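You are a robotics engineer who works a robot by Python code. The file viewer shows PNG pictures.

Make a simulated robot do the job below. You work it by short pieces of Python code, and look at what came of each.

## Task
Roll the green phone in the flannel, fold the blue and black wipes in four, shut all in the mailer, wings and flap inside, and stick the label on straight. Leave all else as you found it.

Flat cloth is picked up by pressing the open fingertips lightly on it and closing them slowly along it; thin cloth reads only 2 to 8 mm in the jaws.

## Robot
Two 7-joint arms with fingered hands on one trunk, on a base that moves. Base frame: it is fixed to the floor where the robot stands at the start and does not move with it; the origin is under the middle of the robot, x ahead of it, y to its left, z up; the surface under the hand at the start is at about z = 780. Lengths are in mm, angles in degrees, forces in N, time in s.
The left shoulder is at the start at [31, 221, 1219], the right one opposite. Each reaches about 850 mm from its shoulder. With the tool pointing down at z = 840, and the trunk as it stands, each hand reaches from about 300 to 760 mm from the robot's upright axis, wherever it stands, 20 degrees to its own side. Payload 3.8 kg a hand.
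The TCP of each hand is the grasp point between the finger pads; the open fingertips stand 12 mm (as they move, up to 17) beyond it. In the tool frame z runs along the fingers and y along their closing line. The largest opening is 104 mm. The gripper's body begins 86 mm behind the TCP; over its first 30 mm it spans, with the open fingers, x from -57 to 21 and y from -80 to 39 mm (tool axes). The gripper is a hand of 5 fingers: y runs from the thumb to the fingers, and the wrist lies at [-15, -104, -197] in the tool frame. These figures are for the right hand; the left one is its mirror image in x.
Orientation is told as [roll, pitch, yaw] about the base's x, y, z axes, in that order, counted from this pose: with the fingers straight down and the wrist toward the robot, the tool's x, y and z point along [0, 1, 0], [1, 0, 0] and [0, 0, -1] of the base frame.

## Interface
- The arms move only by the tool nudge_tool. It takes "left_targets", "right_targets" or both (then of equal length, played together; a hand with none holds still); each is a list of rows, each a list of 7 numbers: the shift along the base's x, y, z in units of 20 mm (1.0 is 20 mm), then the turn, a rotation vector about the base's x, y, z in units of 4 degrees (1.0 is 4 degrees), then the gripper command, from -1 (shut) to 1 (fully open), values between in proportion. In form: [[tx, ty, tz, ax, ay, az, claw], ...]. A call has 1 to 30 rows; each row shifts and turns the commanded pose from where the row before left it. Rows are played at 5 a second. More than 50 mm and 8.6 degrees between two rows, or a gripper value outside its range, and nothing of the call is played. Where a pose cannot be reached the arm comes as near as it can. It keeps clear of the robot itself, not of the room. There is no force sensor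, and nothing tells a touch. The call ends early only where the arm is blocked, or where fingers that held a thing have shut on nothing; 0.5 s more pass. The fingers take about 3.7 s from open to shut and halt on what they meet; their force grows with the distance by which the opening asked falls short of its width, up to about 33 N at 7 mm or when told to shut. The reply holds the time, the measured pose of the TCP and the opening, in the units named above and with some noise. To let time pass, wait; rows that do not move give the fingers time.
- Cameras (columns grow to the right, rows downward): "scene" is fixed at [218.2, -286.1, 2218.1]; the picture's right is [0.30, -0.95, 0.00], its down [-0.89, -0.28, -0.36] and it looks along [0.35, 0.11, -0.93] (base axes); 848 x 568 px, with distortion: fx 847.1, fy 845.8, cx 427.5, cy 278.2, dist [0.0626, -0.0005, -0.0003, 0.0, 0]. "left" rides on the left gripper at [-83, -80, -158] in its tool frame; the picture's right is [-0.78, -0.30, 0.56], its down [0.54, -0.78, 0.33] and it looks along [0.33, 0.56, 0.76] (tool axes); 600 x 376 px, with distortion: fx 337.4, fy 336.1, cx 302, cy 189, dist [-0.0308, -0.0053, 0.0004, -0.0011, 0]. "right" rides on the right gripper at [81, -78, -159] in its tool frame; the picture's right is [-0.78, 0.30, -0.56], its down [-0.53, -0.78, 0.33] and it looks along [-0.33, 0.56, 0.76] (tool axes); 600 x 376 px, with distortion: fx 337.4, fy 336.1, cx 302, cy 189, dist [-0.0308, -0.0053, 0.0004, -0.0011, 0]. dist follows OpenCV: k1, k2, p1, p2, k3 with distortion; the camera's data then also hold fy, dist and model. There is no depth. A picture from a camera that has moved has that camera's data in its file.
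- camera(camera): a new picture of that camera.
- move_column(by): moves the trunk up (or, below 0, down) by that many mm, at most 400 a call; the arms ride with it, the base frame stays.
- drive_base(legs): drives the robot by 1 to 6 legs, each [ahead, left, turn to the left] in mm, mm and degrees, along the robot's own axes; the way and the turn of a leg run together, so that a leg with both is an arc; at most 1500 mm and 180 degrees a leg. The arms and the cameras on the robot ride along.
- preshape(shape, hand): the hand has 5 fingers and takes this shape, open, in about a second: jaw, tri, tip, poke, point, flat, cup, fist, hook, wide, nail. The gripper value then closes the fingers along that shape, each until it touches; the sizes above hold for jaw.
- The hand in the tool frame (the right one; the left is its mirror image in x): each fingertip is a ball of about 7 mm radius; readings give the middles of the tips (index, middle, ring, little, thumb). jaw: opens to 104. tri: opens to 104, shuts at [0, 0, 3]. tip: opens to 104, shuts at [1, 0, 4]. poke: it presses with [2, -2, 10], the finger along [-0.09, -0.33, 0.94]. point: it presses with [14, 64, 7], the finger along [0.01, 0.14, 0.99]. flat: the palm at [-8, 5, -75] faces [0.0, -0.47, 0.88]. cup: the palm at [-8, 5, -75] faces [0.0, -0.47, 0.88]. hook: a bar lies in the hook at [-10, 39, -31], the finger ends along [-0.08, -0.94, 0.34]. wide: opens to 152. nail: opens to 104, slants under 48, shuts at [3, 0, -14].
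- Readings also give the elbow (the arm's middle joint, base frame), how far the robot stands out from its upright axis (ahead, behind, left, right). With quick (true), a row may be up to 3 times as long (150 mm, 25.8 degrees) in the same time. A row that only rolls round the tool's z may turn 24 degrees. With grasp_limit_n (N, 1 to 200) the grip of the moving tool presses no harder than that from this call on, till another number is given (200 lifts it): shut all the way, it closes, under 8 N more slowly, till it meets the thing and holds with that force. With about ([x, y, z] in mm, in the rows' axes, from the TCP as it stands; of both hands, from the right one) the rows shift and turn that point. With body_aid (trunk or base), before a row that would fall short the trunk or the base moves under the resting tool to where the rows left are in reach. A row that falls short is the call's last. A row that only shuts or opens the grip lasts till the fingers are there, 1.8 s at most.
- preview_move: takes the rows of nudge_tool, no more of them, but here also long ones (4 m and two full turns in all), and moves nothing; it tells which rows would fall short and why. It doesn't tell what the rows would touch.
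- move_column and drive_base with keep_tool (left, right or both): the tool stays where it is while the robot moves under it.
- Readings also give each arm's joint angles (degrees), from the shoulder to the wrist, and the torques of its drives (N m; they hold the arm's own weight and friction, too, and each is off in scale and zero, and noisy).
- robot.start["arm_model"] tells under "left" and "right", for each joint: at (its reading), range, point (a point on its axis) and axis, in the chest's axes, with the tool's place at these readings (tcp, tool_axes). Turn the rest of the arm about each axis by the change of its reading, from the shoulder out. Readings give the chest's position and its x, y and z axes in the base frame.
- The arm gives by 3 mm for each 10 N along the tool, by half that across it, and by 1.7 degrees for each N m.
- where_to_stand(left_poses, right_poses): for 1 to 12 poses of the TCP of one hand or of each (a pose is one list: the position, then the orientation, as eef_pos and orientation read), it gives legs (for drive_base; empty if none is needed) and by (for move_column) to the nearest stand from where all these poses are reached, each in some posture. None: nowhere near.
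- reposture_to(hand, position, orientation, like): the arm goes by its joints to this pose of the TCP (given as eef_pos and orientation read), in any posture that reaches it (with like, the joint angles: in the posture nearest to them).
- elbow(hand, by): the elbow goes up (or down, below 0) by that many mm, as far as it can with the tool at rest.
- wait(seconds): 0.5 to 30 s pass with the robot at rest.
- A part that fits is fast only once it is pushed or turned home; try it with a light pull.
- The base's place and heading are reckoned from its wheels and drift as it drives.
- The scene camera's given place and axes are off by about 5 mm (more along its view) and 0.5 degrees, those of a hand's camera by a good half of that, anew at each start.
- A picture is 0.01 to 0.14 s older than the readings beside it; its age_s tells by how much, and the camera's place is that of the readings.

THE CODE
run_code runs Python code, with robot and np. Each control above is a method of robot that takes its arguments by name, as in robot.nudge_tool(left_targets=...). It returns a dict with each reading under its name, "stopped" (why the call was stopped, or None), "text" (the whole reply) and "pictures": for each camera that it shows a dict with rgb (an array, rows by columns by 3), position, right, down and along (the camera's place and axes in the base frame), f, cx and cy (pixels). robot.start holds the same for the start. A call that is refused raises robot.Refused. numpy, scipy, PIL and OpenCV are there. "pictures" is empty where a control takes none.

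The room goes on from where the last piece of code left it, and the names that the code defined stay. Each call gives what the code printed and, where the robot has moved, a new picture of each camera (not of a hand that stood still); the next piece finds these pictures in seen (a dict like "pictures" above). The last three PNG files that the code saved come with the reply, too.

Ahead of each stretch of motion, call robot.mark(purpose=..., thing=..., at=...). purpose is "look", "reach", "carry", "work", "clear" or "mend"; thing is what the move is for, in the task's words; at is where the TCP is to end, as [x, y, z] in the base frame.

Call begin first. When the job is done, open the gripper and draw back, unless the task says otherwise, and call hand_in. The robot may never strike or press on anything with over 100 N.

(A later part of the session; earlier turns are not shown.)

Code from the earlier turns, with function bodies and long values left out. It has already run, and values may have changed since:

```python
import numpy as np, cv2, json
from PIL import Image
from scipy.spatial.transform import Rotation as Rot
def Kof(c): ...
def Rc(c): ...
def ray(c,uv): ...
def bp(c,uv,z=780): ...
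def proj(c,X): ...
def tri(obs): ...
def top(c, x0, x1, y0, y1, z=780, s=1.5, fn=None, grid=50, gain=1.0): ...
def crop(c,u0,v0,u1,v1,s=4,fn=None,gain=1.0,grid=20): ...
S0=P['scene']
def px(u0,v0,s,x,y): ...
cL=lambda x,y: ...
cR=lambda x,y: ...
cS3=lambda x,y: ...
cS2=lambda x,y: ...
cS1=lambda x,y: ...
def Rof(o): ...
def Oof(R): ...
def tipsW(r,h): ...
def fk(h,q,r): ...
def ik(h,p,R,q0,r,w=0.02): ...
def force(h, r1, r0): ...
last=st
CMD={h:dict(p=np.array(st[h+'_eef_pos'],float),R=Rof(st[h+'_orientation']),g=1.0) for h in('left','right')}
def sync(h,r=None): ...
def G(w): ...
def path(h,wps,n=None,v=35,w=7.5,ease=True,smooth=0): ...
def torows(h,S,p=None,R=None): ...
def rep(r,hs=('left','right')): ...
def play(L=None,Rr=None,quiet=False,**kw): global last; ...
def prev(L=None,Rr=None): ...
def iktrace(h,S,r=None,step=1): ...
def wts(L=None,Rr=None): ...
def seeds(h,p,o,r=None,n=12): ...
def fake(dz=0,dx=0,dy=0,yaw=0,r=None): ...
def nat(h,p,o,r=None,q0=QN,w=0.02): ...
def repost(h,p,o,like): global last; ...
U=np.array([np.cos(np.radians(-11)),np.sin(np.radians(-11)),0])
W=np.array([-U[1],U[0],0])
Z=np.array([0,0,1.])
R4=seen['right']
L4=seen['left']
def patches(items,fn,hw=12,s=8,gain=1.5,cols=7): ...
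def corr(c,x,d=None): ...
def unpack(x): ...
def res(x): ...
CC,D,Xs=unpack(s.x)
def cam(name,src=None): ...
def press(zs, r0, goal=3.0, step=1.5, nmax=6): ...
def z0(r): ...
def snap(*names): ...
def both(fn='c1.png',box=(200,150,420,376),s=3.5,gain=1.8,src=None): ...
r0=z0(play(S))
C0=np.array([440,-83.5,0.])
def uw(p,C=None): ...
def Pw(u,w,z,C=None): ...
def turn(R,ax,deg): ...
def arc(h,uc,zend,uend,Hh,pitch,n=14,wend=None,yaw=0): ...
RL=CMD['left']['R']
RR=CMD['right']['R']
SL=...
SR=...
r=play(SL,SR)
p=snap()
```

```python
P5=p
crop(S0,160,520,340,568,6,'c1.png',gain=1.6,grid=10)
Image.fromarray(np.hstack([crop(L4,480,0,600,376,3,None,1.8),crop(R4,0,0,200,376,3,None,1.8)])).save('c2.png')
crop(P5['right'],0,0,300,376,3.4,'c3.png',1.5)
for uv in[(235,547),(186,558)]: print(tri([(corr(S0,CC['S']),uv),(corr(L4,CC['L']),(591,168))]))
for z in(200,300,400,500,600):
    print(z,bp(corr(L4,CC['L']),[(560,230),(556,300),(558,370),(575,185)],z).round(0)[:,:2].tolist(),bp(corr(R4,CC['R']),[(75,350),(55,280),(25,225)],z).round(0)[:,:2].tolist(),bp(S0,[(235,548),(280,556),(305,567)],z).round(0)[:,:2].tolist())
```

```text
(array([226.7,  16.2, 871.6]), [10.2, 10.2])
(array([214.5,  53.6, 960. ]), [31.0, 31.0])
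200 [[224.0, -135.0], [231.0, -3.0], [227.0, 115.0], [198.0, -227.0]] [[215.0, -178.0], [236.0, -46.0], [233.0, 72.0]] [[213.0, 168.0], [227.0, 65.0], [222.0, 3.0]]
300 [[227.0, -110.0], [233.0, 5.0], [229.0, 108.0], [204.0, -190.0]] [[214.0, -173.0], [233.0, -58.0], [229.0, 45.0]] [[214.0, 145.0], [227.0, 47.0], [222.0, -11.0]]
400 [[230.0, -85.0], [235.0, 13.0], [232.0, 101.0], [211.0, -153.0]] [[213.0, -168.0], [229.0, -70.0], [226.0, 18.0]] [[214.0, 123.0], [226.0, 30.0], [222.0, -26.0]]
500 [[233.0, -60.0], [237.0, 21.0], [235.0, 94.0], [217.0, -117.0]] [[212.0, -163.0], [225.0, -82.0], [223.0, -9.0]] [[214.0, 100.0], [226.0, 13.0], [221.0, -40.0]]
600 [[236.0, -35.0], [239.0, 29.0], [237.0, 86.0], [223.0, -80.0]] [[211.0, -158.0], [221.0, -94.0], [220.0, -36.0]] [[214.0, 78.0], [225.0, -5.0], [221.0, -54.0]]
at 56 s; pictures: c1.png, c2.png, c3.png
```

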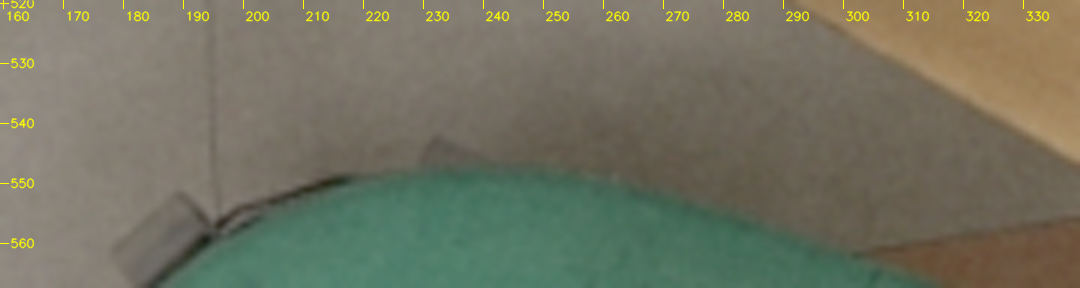

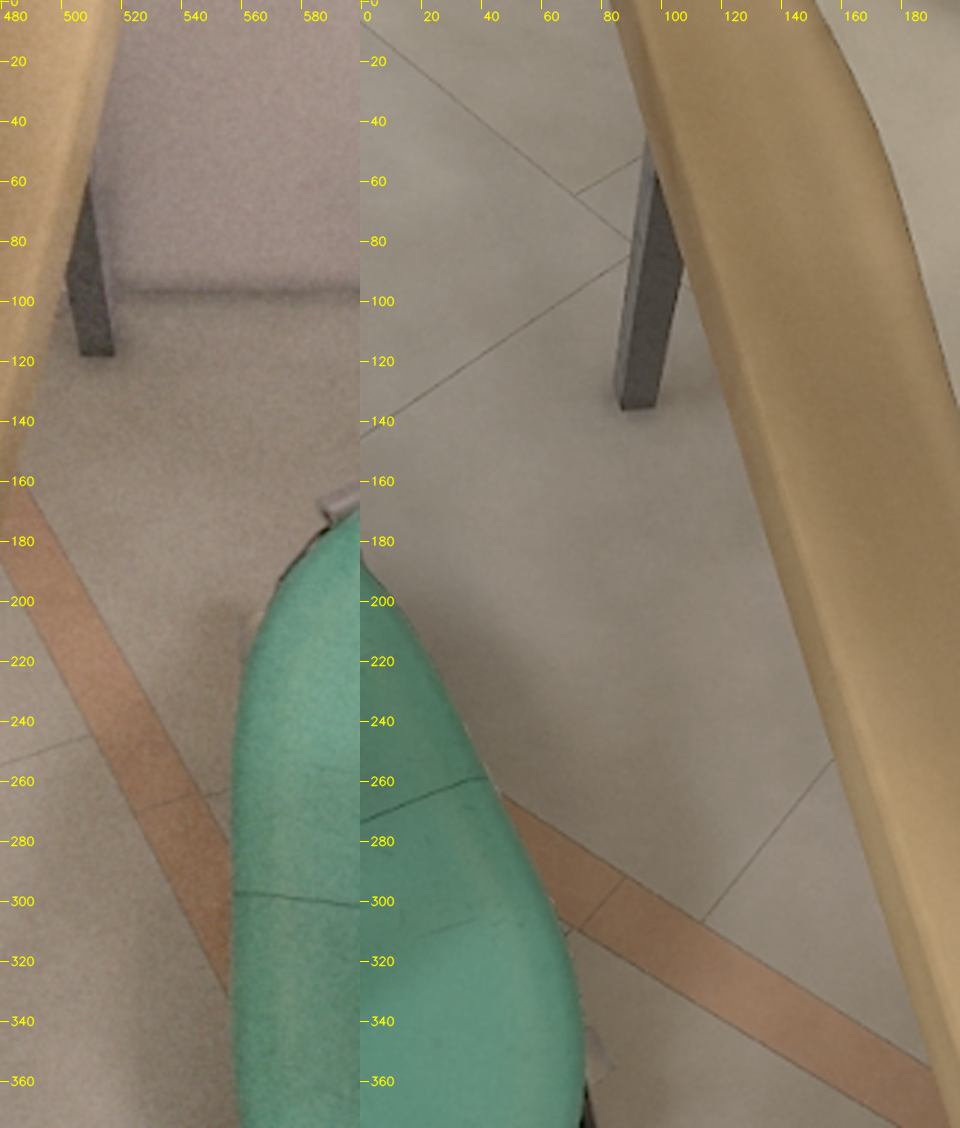

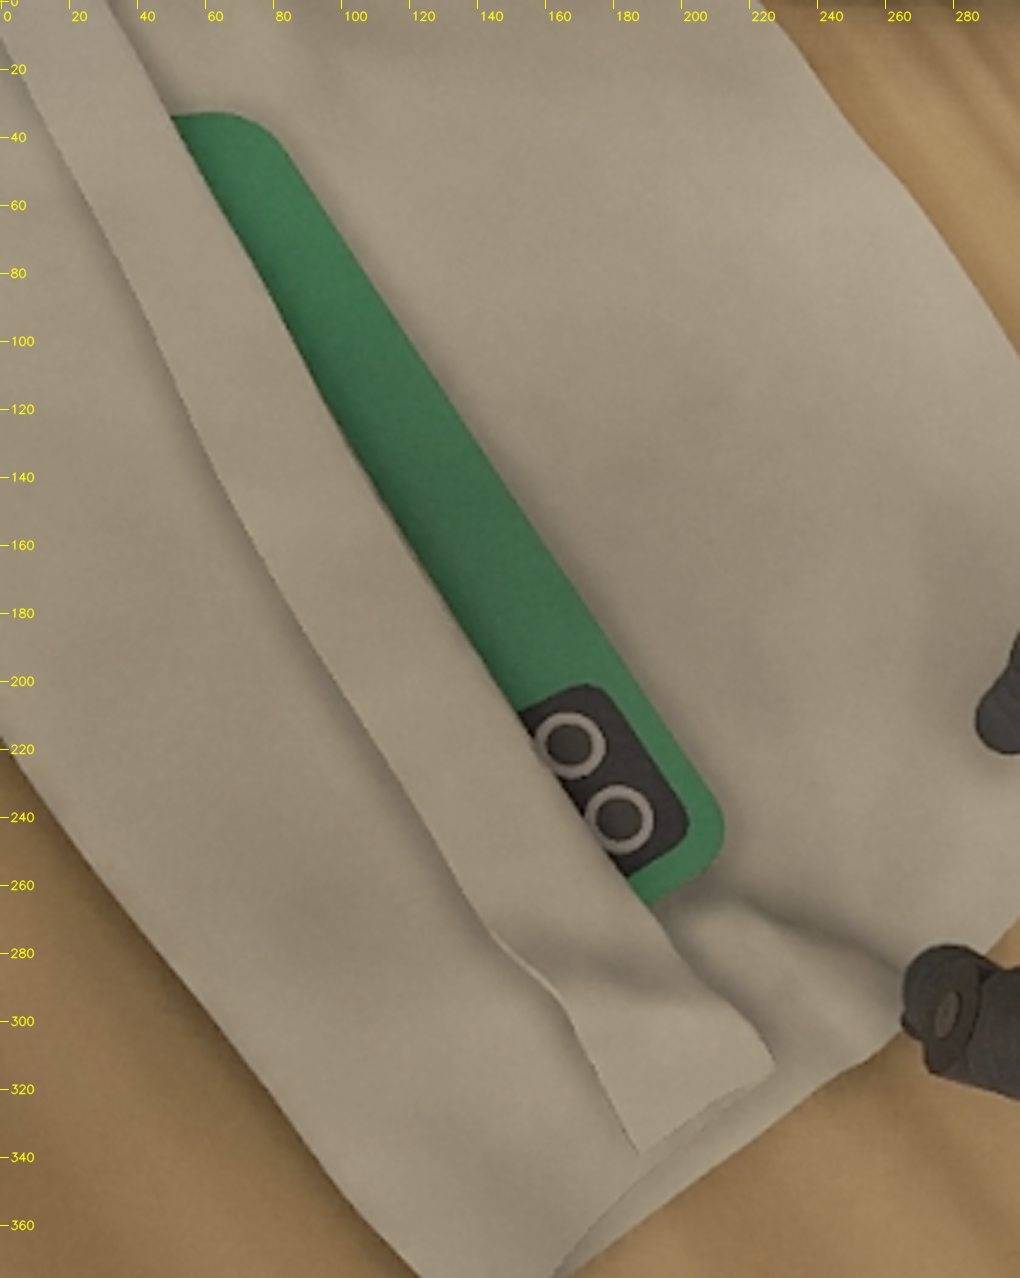

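```python
print('legs',bp(corr(R4,CC['R']),[(87,136),(98,136)],0).round(0),bp(corr(L4,CC['L']),[(506,118),(517,118)],0).round(0))
for x in(750,800,850,900,950,1000):
    print(x,wts(Rr=[[x,-220,850,0,0,0]],L=[[x,100,850,0,0,0]]))
for x in(900,1100):
    print('back',x,wts(Rr=[[-x,220,850,0,0,180]],L=[[-x,-100,850,0,0,180]]))
```

```text
legs [[452. 307.   0.]
 [477. 300.  -0.]] [[ 338. -508.    0.]
 [ 311. -504.    0.]]
750 ([[75.0, 0.0, 0.0]], -200.0)
800 ([[150.0, 0.0, 0.0]], -200.0)
850 ([[150.0, -75.0, 0.0]], -200.0)
900 ([[225.0, 75.0, 0.0], [0.0, 0.0, -15.0]], -200.0)
950 ([[225.0, 75.0, 0.0], [0.0, 0.0, -15.0]], -200.0)
1000 (None, None)
back 900 ([[-600.0, 75.0, 0.0]], 0.0)
back 1100 ([[-825.0, 75.0, 0.0]], -100.0)
at 56 s; pictures: scene
```

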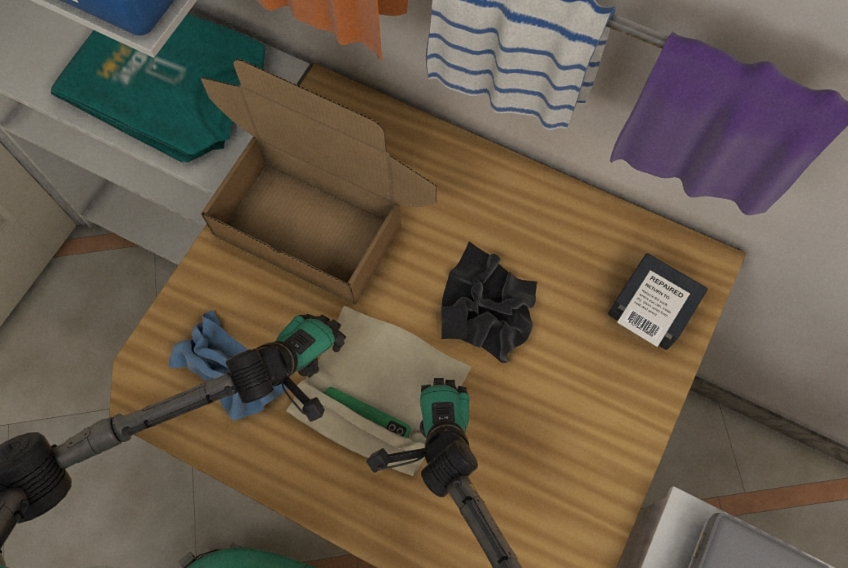

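```python
Rp=cam('right',P5);Sp=cam('scene',P5);Lp=cam('left',P5)
l1=bp(Rp,(166.5,218.5),792.3);l2=bp(Rp,(181.5,240.3),792.3);d=l1-l2;ang=np.degrees(np.arctan2(d[1],d[0]))-90;print(l1,l2,ang)
fs=bp(Rp,[px(0,0,3.4,300,165),px(0,0,3.4,705,775)],791.5);d=fs[0]-fs[1];print(fs,np.degrees(np.arctan2(d[1],d[0]))-90)
C1=l1-21*U+49.4*W;C1[2]=0;print(C1)
for q in[(100,190),(240,520),(490,930),(640,1153),(170,115),(400,515),(650,905),(775,1070)]: print(q,uw(bp(Rp,px(0,0,3.4,*q),797),C1))
print([uw(bp(Sp,q,782.5),C1) for q in[(344.5,306.5),(470.5,368)]])
top(Rp,380,680,-270,50,z=795,s=3.2,fn='t1.png',gain=1.3,grid=20)
```

```text
[ 473.17423088 -142.13516331  792.3       ] [ 471.12986099 -156.79000239  792.3       ] -7.941587372335235
[[ 507.6716246   -31.46180711  791.5       ]
 [ 488.10345838 -160.53573009  791.5       ]] -8.620643265344142
[461.9860244  -89.63579155   0.        ]
(100, 190) [  0.8  60.7 797. ]
(240, 520) [ -5.5   1.5 797. ]
(490, 930) [ -5.  -69.9 797. ]
(640, 1153) [  -3.5 -109.1  797. ]
(170, 115) [ 16.1  73.7 797. ]
(400, 515) [ 15.2  -5.  797. ]
(650, 905) [ 16.9 -79.  797. ]
(775, 1070) [  20.  -111.9  797. ]
[array([168.8, 132.4, 782.5]), array([ 175.5, -117.6,  782.5])]
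at 56 s; pictures: t1.png
```

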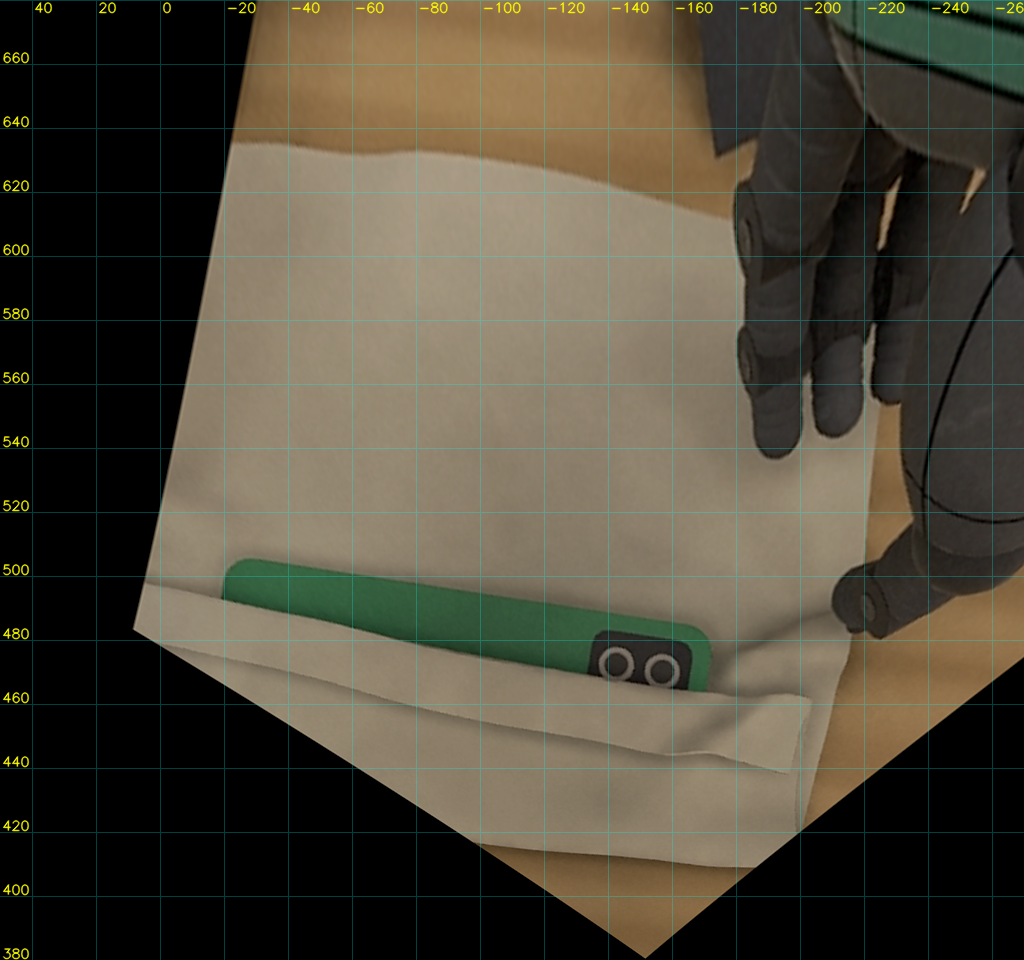

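```python
def setUW(a):
    global U,W
    U=np.array([np.cos(np.radians(a)),np.sin(np.radians(a)),0]);W=np.array([-U[1],U[0],0])
setUW(-8.5);C0=np.array([459.7,-90.1,0])
robot.mark(purpose='mend',thing='flannel',at=list(Pw(55,0,805)))
SL=path('left',[([540,110,860],[0,0,-85],G(50),9)])
SR=path('right',[(Pw(30,-60,838),[0,-2,50],G(70),5),(Pw(-25,0,825),[0,-.5,81.5],G(96),5),(Pw(-27,0,805),None,None,3)],smooth=1)
iktrace('left',SL,step=9);iktrace('right',SR,step=12)
r0=z0(play(SL,SR))
a=snap('right')
r=play(Rr=path('right',[(Pw(52,0,805),None,None,9)]))
print(force('right',r,r0))
p=snap()
Image.fromarray(np.hstack([crop(x['right'],0,0,600,376,1.4,None,1.5) for x in(a,p)])).save('c1.png')
top(cam('scene',p),260,700,-300,130,z=790,s=2.4,fn='t1.png',gain=1.2)
```

```text
0 [543.  14. 824.] [  0.  -3. -27.] [ 44.  24. -57.  89.  28. -57.  27.] 0.0 0.0 elbow [ 220.  316. 1016.]
8 [540. 110. 860.] [  0.   0. -85.] [ 55.  31. -52.  71.  86. -72. -62.] 0.0 0.0 elbow [ 245.  350. 1066.]
0 [ 500. -193.  824.] [-0. -3. 26.] [ 60.  61. -84. 104.  45. -36.  35.] 0.0 0.0 elbow [ 173. -461. 1129.]
12 [433. -86. 805.] [ 0. -0. 82.] [ 64.  48. -88.  96.  94. -42. -45.] 0.0 0.0 elbow [ 219. -419. 1111.]
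left [539.8, 110.7, 859.6] [0.1, -0.2, -85.0] w 49.1 err [-0.2  0.7 -0.4] q [56, 32, -55, 71, 88, -70, -62]
right [433.1, -86.5, 804.4] [0.0, -0.5, 81.5] w 96.3 err [ 0.1 -0.4 -0.6] q [67, 48, -92, 96, 96, -40, -46]
right [511.8, -97.6, 805.0] [0.1, -0.5, 81.5] w 96.3 err [0.7 0.2 0. ] q [66, 38, -85, 75, 105, -49, -60]
[ 0.79147075  0.91371493 -3.8527772 ]
at 61 s; pictures: scene, right, left, c1.png, t1.png
```

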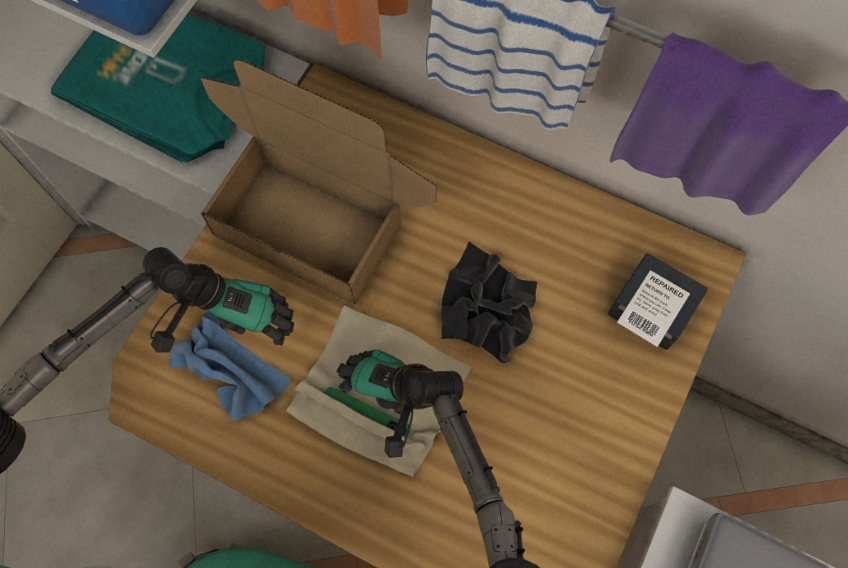

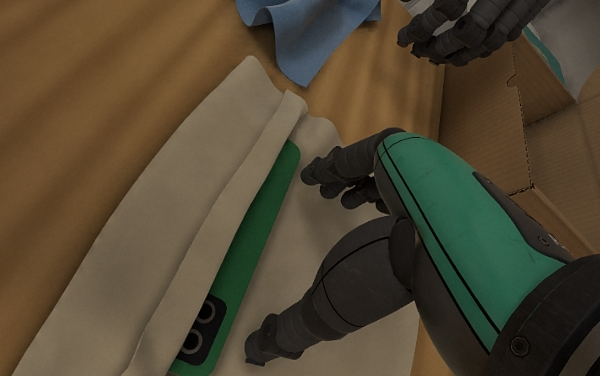

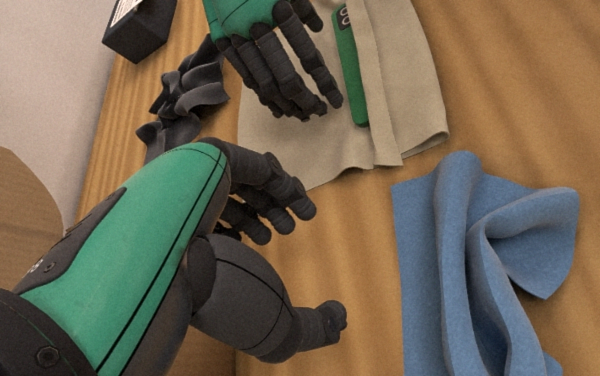

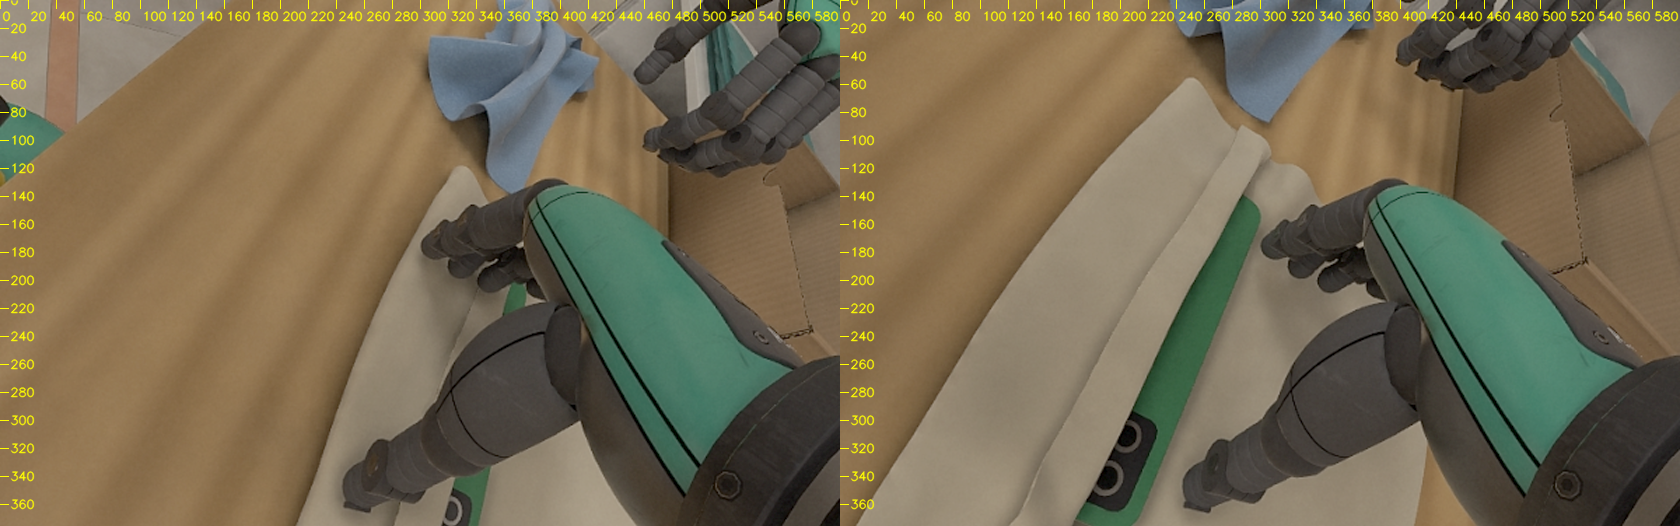

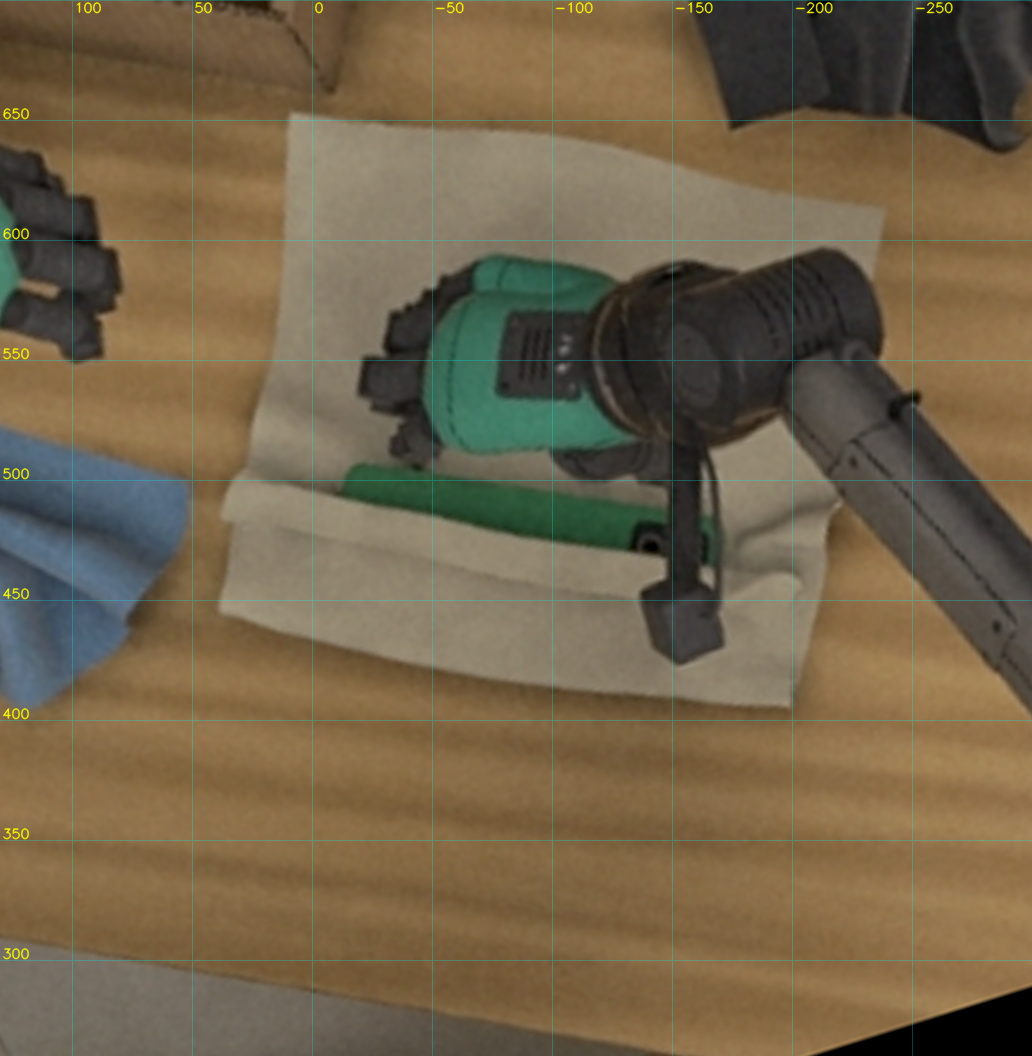

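```python
P6=p
crop(P6['left'],300,0,480,200,6,'c1.png',1.3)
crop(P6['right'],130,40,370,376,3.5,'c2.png',1.7)
```

```text
at 61 s; pictures: c1.png, c2.png
```

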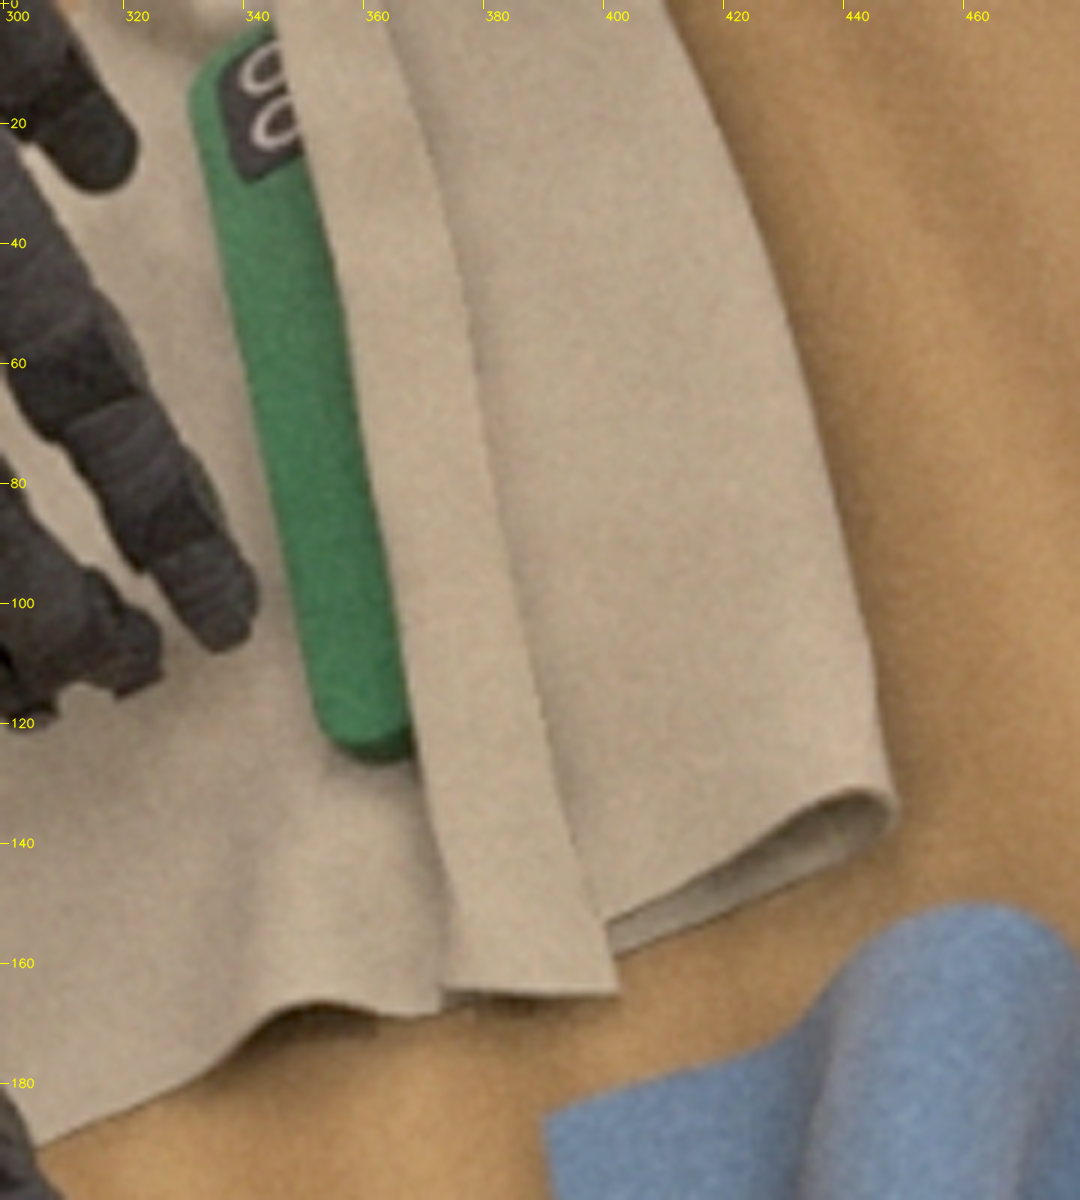

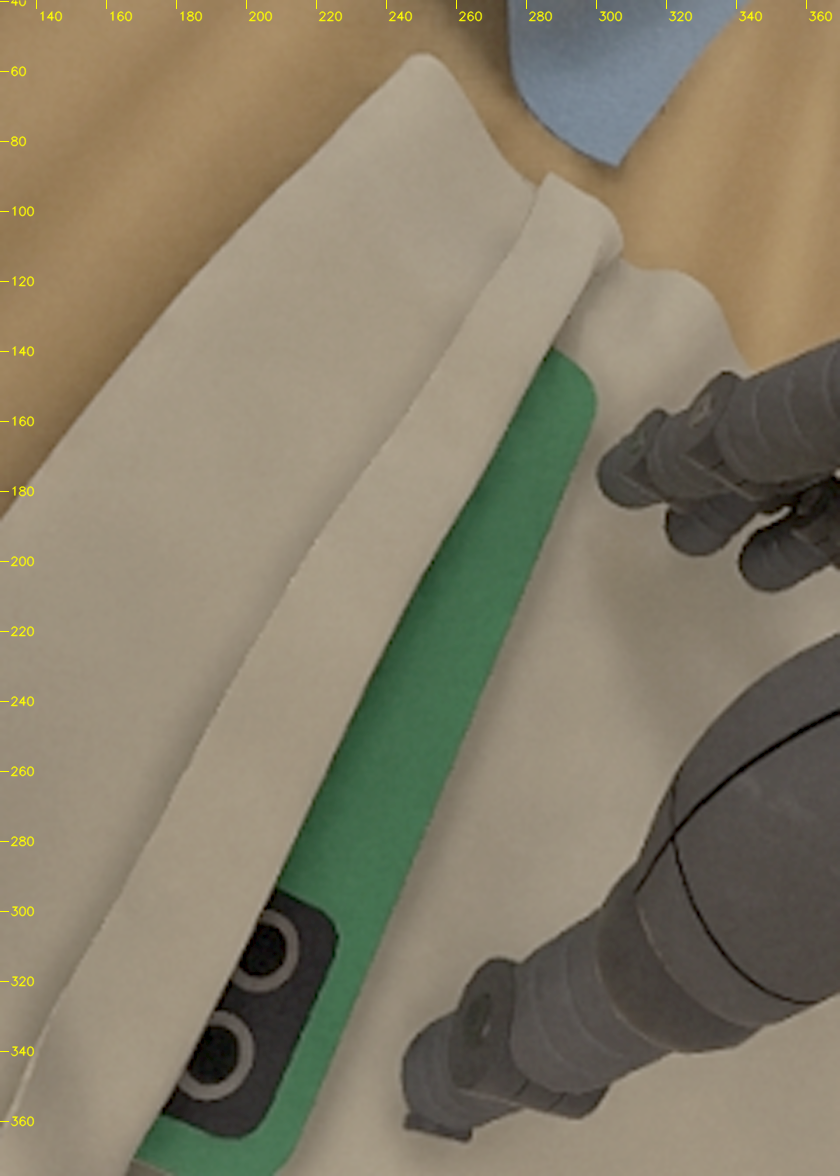

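```python
robot.mark(purpose='mend',thing='flannel',at=list(Pw(50,0,803)))
r0=z0(play(Rr=path('right',[(Pw(40,0,824),None,None,2),(Pw(-18,0,824),None,None,3),(Pw(-24,0,810),None,None,2),(Pw(-24,0,803),None,None,1)],smooth=1)))
r=play(Rr=path('right',[(Pw(12,0,803),None,None,6)]))
print(force('right',r,r0));a=snap('left')
r=play(Rr=path('right',[(Pw(50,0,803),None,None,6)]))
p=snap()
Image.fromarray(np.hstack([crop(x['left'],280,0,480,200,4,None,1.3) for x in(a,p)])).save('c1.png')
```

```text
right [436.7, -86.8, 802.7] [0.0, -0.5, 81.4] w 96.3 err [ 0.7 -0.2 -0.3] q [66, 48, -90, 96, 96, -41, -46]
right [471.9, -92.6, 803.0] [0.1, -0.5, 81.5] w 96.3 err [ 0.3 -0.7  0. ] q [67, 44, -89, 87, 102, -44, -53]
[-0.56432585  0.56247064 -0.8623073 ]
right [509.9, -97.5, 802.6] [0.1, -0.5, 81.5] w 96.3 err [ 0.7 -0.  -0.4] q [67, 38, -86, 76, 105, -48, -59]
at 67 s; pictures: scene, c1.png
```

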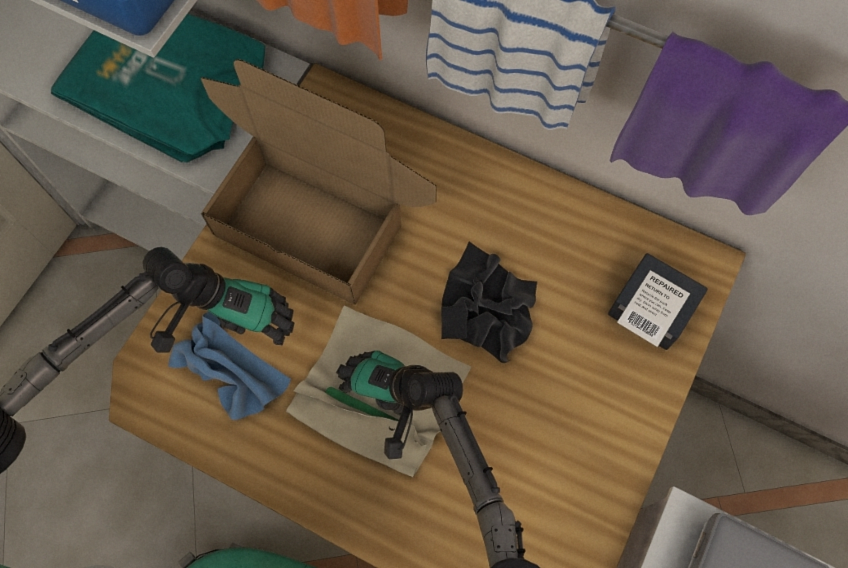

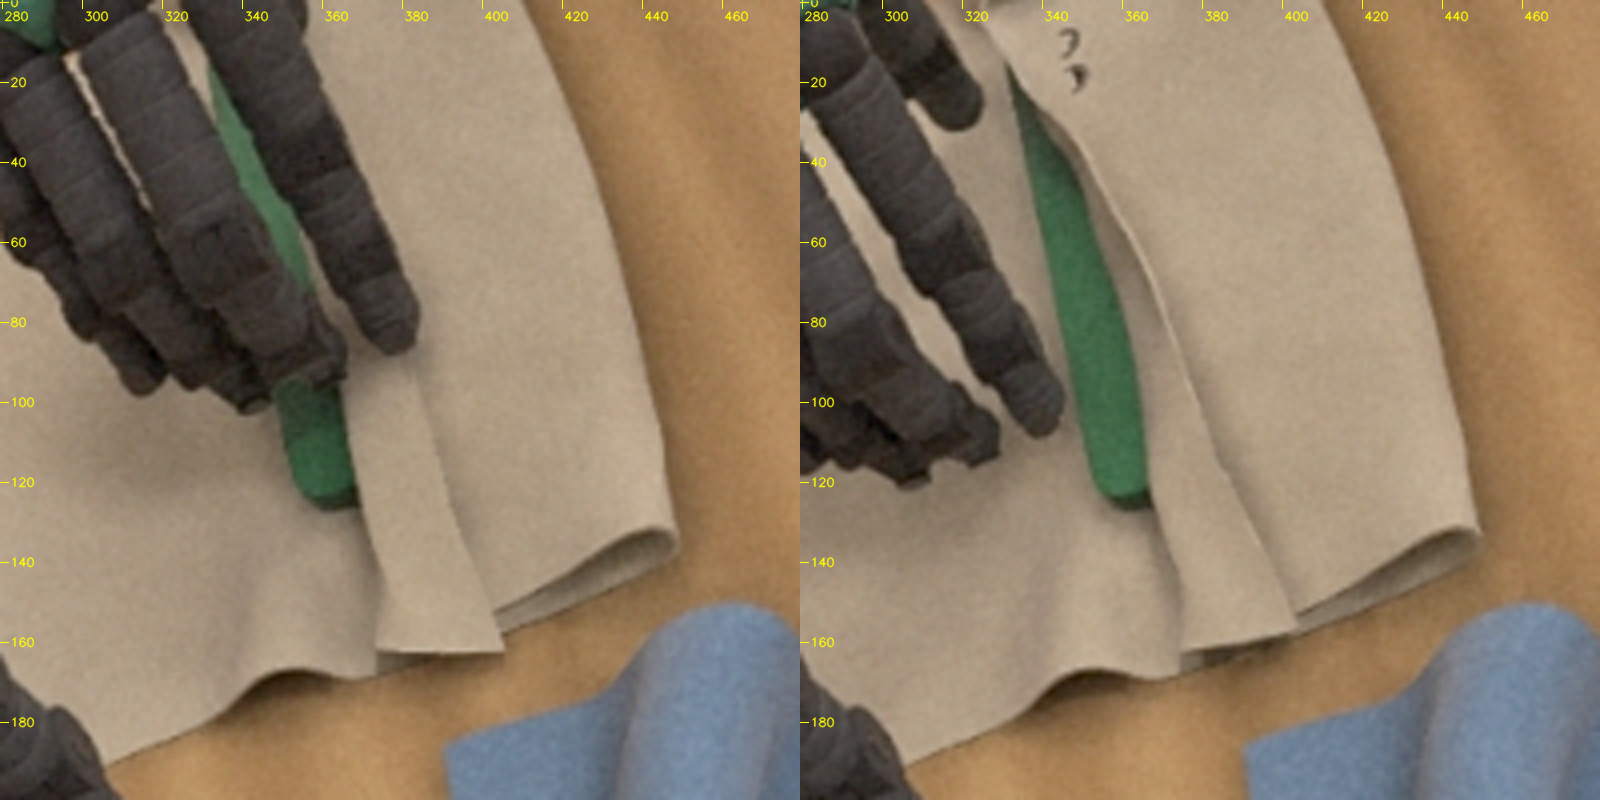

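```python
def tcp_for(pt,o,off):
    R=Rof(o) if np.ndim(o)==1 else o
    return np.array(pt,float)-R@np.array(off,float)
oT=[0,-14,-98.5];th=[0,-22,3]
robot.mark(purpose='mend',thing='flannel',at=list(Pw(2,-15,800)))
SR=path('right',[(Pw(60,-10,825),None,G(85),2),([545,-235,860],None,G(50),7)],smooth=1)
SL=path('left',[([520,90,858],[0,-4,-90],G(40),3),(tcp_for(Pw(0,-15,825),oT,th),oT,G(30),7)],smooth=1)
iktrace('left',SL,step=9);iktrace('right',SR,step=12)
r0=z0(play(SL,SR))
p=snap()
top(cam('left',p),400,560,-220,60,z=797,s=4.5,fn='t1.png',gain=1.2,grid=20)
top(cam('right',p),400,560,-220,60,z=797,s=4.5,fn='t2.png',gain=1.4,grid=20)
print(tipsW(last,'left'))
```

```text
0 [533. 103. 859.] [ -0.  -1. -87.] [ 56.  32. -55.  72.  89. -70. -63.] 0.0 0.0 elbow [ 245.  355. 1069.]
9 [ 454. -125.  833.] [  0. -14. -98.] [ 51.  10. -61.  68.  88. -60. -64.] 0.0 0.0 elbow [ 253.  245. 1028.]
0 [ 513. -103.  814.] [ 0. -0. 82.] [ 68.  39. -85.  76. 106. -49. -60.] 0.0 0.0 elbow [ 251. -383. 1112.]
8 [ 545. -235.  860.] [ 0. -0. 82.] [ 70.  47. -79.  66. 115. -64. -76.] 0.0 0.0 elbow [ 233. -416. 1135.]
left [453.9, -125.2, 832.8] [0.0, -13.8, -98.5] w 28.6 err [-0.5  0.1 -0.4] q [50, 10, -61, 68, 88, -60, -64]
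right [545.3, -234.9, 859.8] [0.1, -0.6, 81.5] w 48.4 err [ 0.3  0.1 -0.2] q [71, 47, -80, 66, 116, -63, -76]
[[ 444.25672166 -146.42567994  834.59935935]
 [ 461.77363354 -148.96608839  833.65377846]
 [ 478.30884012 -151.30977124  838.35952961]
 [ 491.62966264 -152.83535218  850.29428098]
 [ 457.25347513 -104.11446778  825.39361522]]
at 69 s; pictures: scene, right, left, t1.png, t2.png
```

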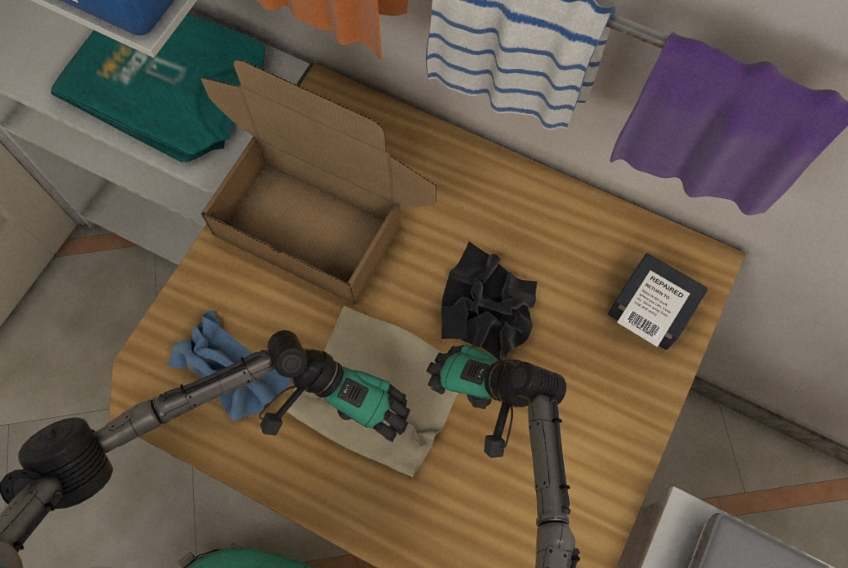

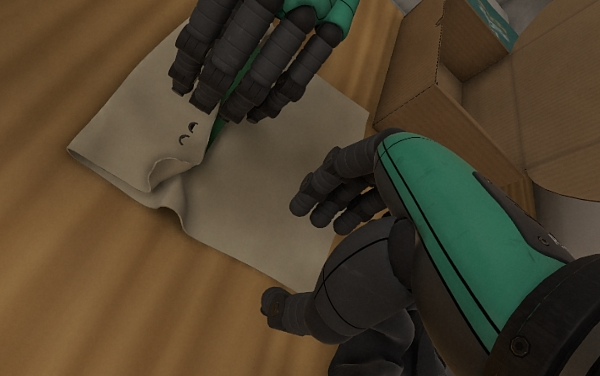

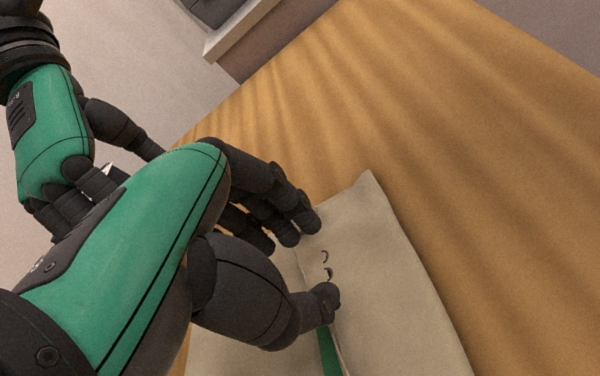

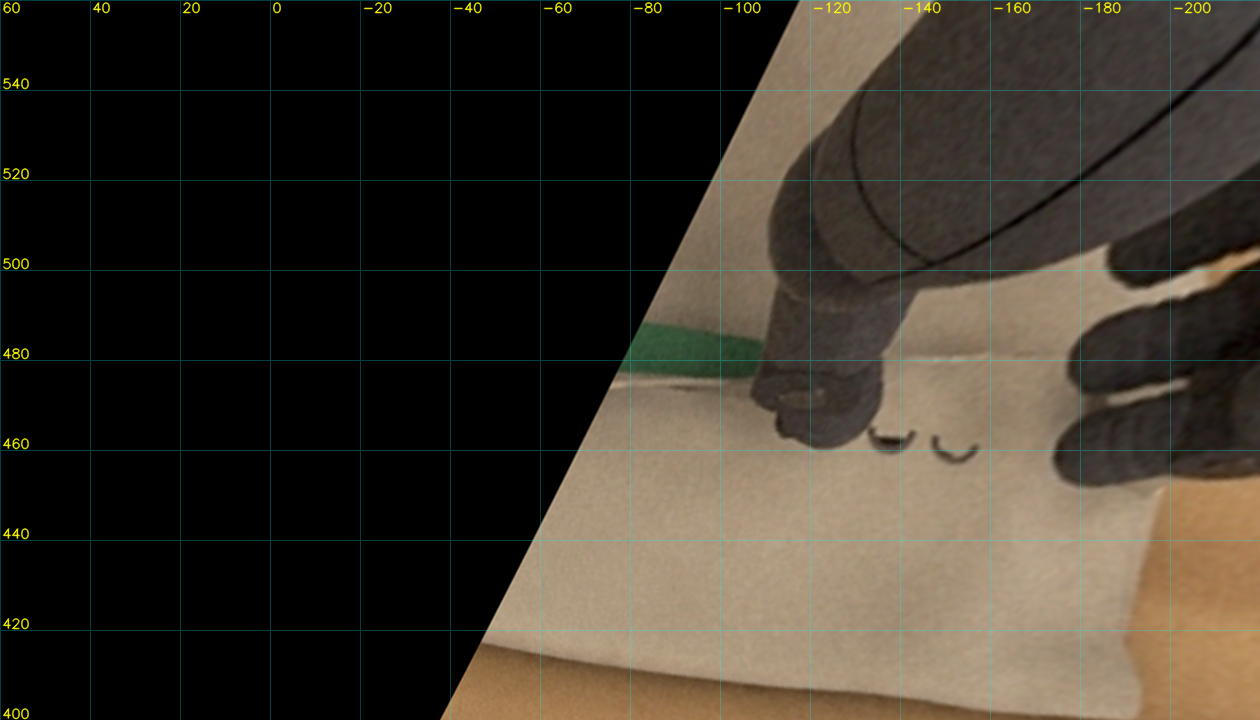

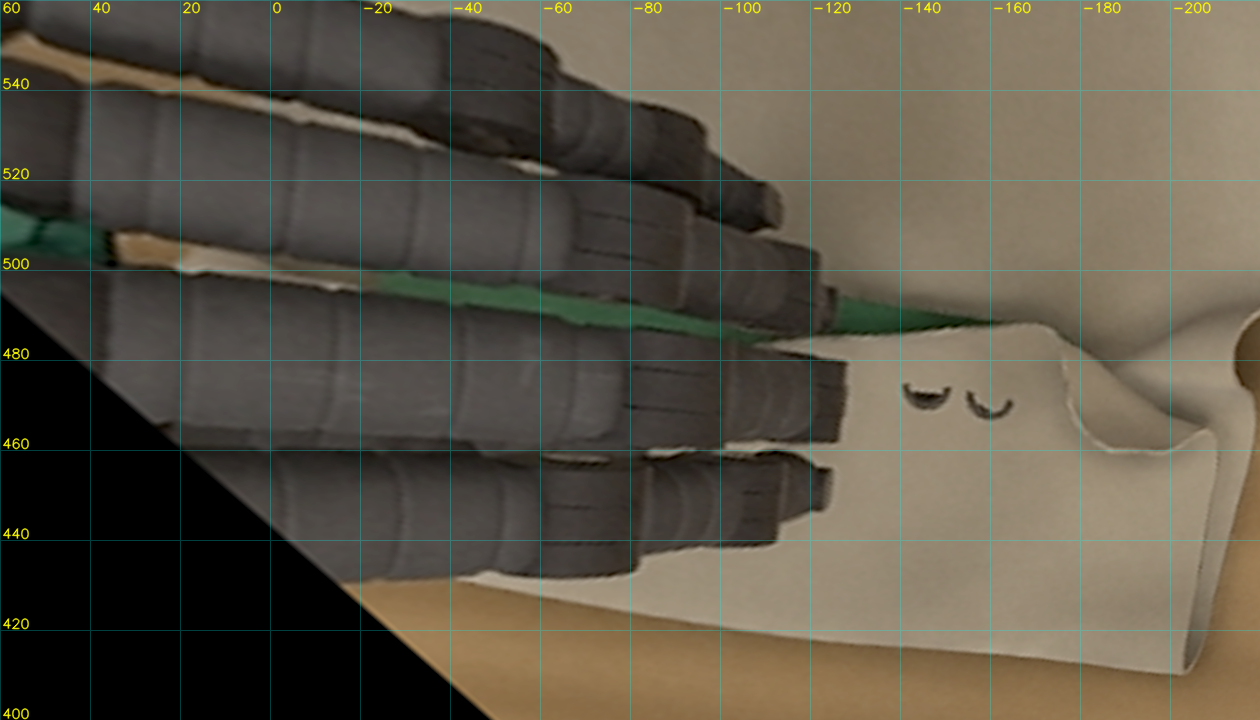

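```python
CL=C0+[-7,3,0]
f=lambda u,w,z:tcp_for(Pw(u,w,z,CL),oT,th)
SL=path('left',[(f(8,-15,806),None,None,2),(f(11,-10,799),None,None,2),(f(20,35,799),None,None,5),(f(27,82,799),None,None,5),(f(33,122,795),None,None,4),(f(48,135,812),None,None,2),([545,25,850],[0,-3,-98.5],G(50),4)])
r=play(SL)
p=snap()
top(cam('scene',p),260,700,-300,130,z=790,s=2.4,fn='t1.png',gain=1.2)
```

```text
left [545.7, 26.1, 850.3] [0.0, -2.8, -98.6] w 47.8 err [0.7 1.1 0.3] q [61, 16, -57, 53, 90, -75, -76]
at 75 s; pictures: scene, left, t1.png
```

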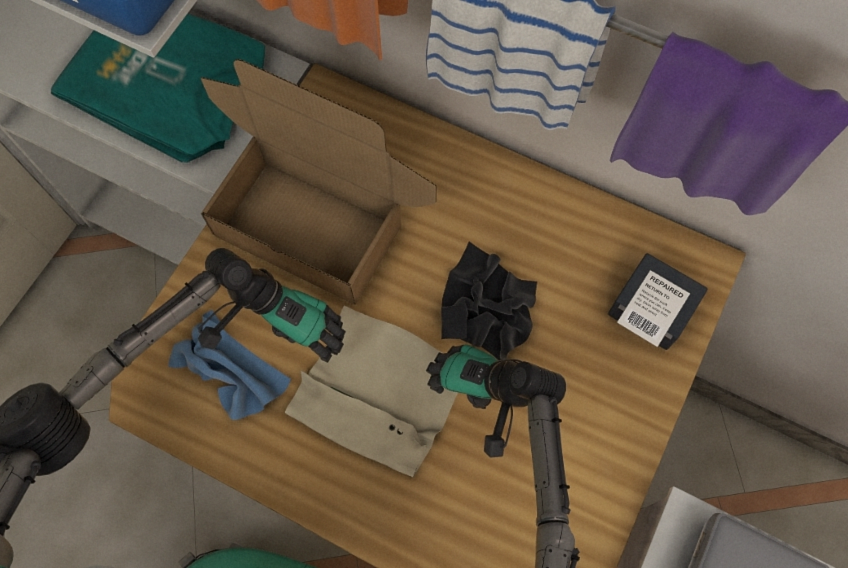

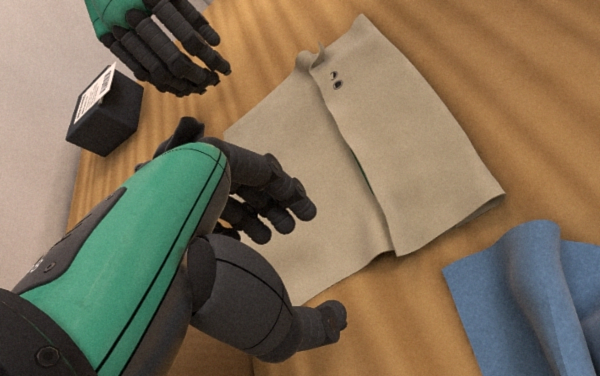

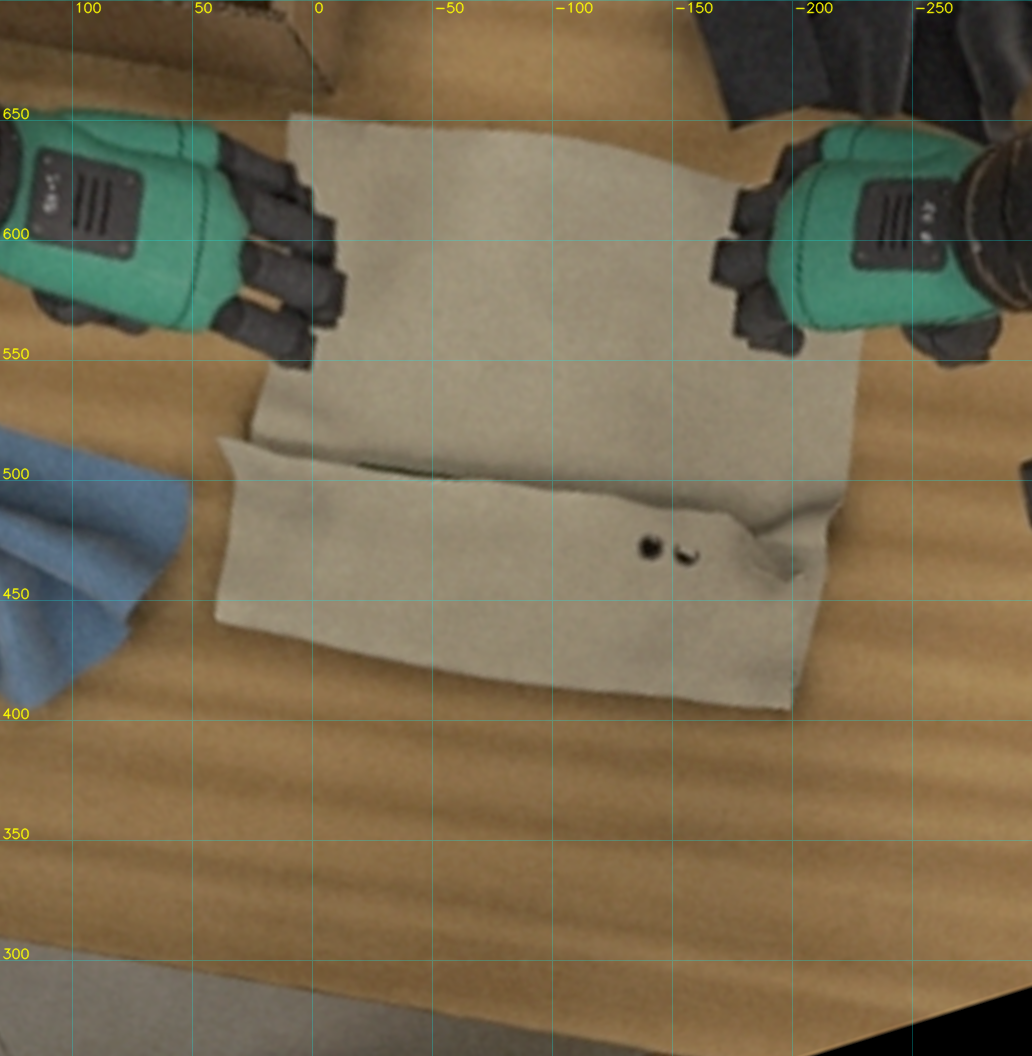

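```python
robot.mark(purpose='reach',thing='flannel',at=[610,-207,793])
t0=last['t']
r=robot.drive_base(legs=[[110,14,-9]],keep_tool='both');last=r
print(r['text']);print(r['t']-t0)
rep(r)
```

```text
t: 78.0
left_eef_pos: [543.7, 26.2, 849.4]
left_orientation: [0.1, -3.3, -98.7]
left_gripper_width: 47.8
left_shape: jaw
left_fingertips: [[-5.5, 32.7, 4.3], [11.2, 31.7, 4.0], [28.1, 32.7, -0.2], [42.7, 34.8, -11.8], [-0.4, -33.6, 2.6]]
left_joint angles: [43.6, 45.3, -55.4, 99.5, 88.0, -63.4, -54.0]
left_joint torques: [14.79, 3.19, 9.05, 4.36, 0.83, 0.72, -0.02]
left_elbow: [355.0, 383.0, 1057.2]
right_eef_pos: [544.8, -234.2, 858.8]
right_orientation: [-0.1, -0.6, 81.6]
right_gripper_width: 49.8
right_shape: jaw
right_fingertips: [[6.1, 31.8, 4.4], [-11.5, 32.2, 5.1], [-26.4, 33.2, 0.8], [-42.4, 35.2, -12.1], [-0.5, -33.3, 2.6]]
right_joint angles: [69.4, 54.0, -83.4, 89.4, 111.2, -57.7, -68.7]
right_joint torques: [12.46, 1.98, 6.37, 2.08, 0.59, 0.21, -0.03]
right_elbow: [249.1, -461.9, 1140.1]
trunk travel left (down, up): [-292.0, 164.0]
robot x, y, heading: [106.5, 7.5, -8.8]
stands out: [530.0, 380.0, 490.0, 510.0]
chest position: [100.4, 6.2, 1220.9]
chest axes: [[0.9856, -0.1528, -0.0727], [0.1532, 0.9882, 0.0], [0.0718, -0.0111, 0.9974]]
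3.299999999999997
left [543.7, 26.2, 849.4] [0.1, -3.3, -98.7] w 47.8 err [-1.3  1.2 -0.6] q [44, 45, -55, 100, 88, -63, -54]
right [544.8, -234.2, 858.8] [-0.1, -0.6, 81.6] w 49.8 err [-0.2  0.8 -1.2] q [69, 54, -83, 89, 111, -58, -69]
at 78 s; pictures: scene
```

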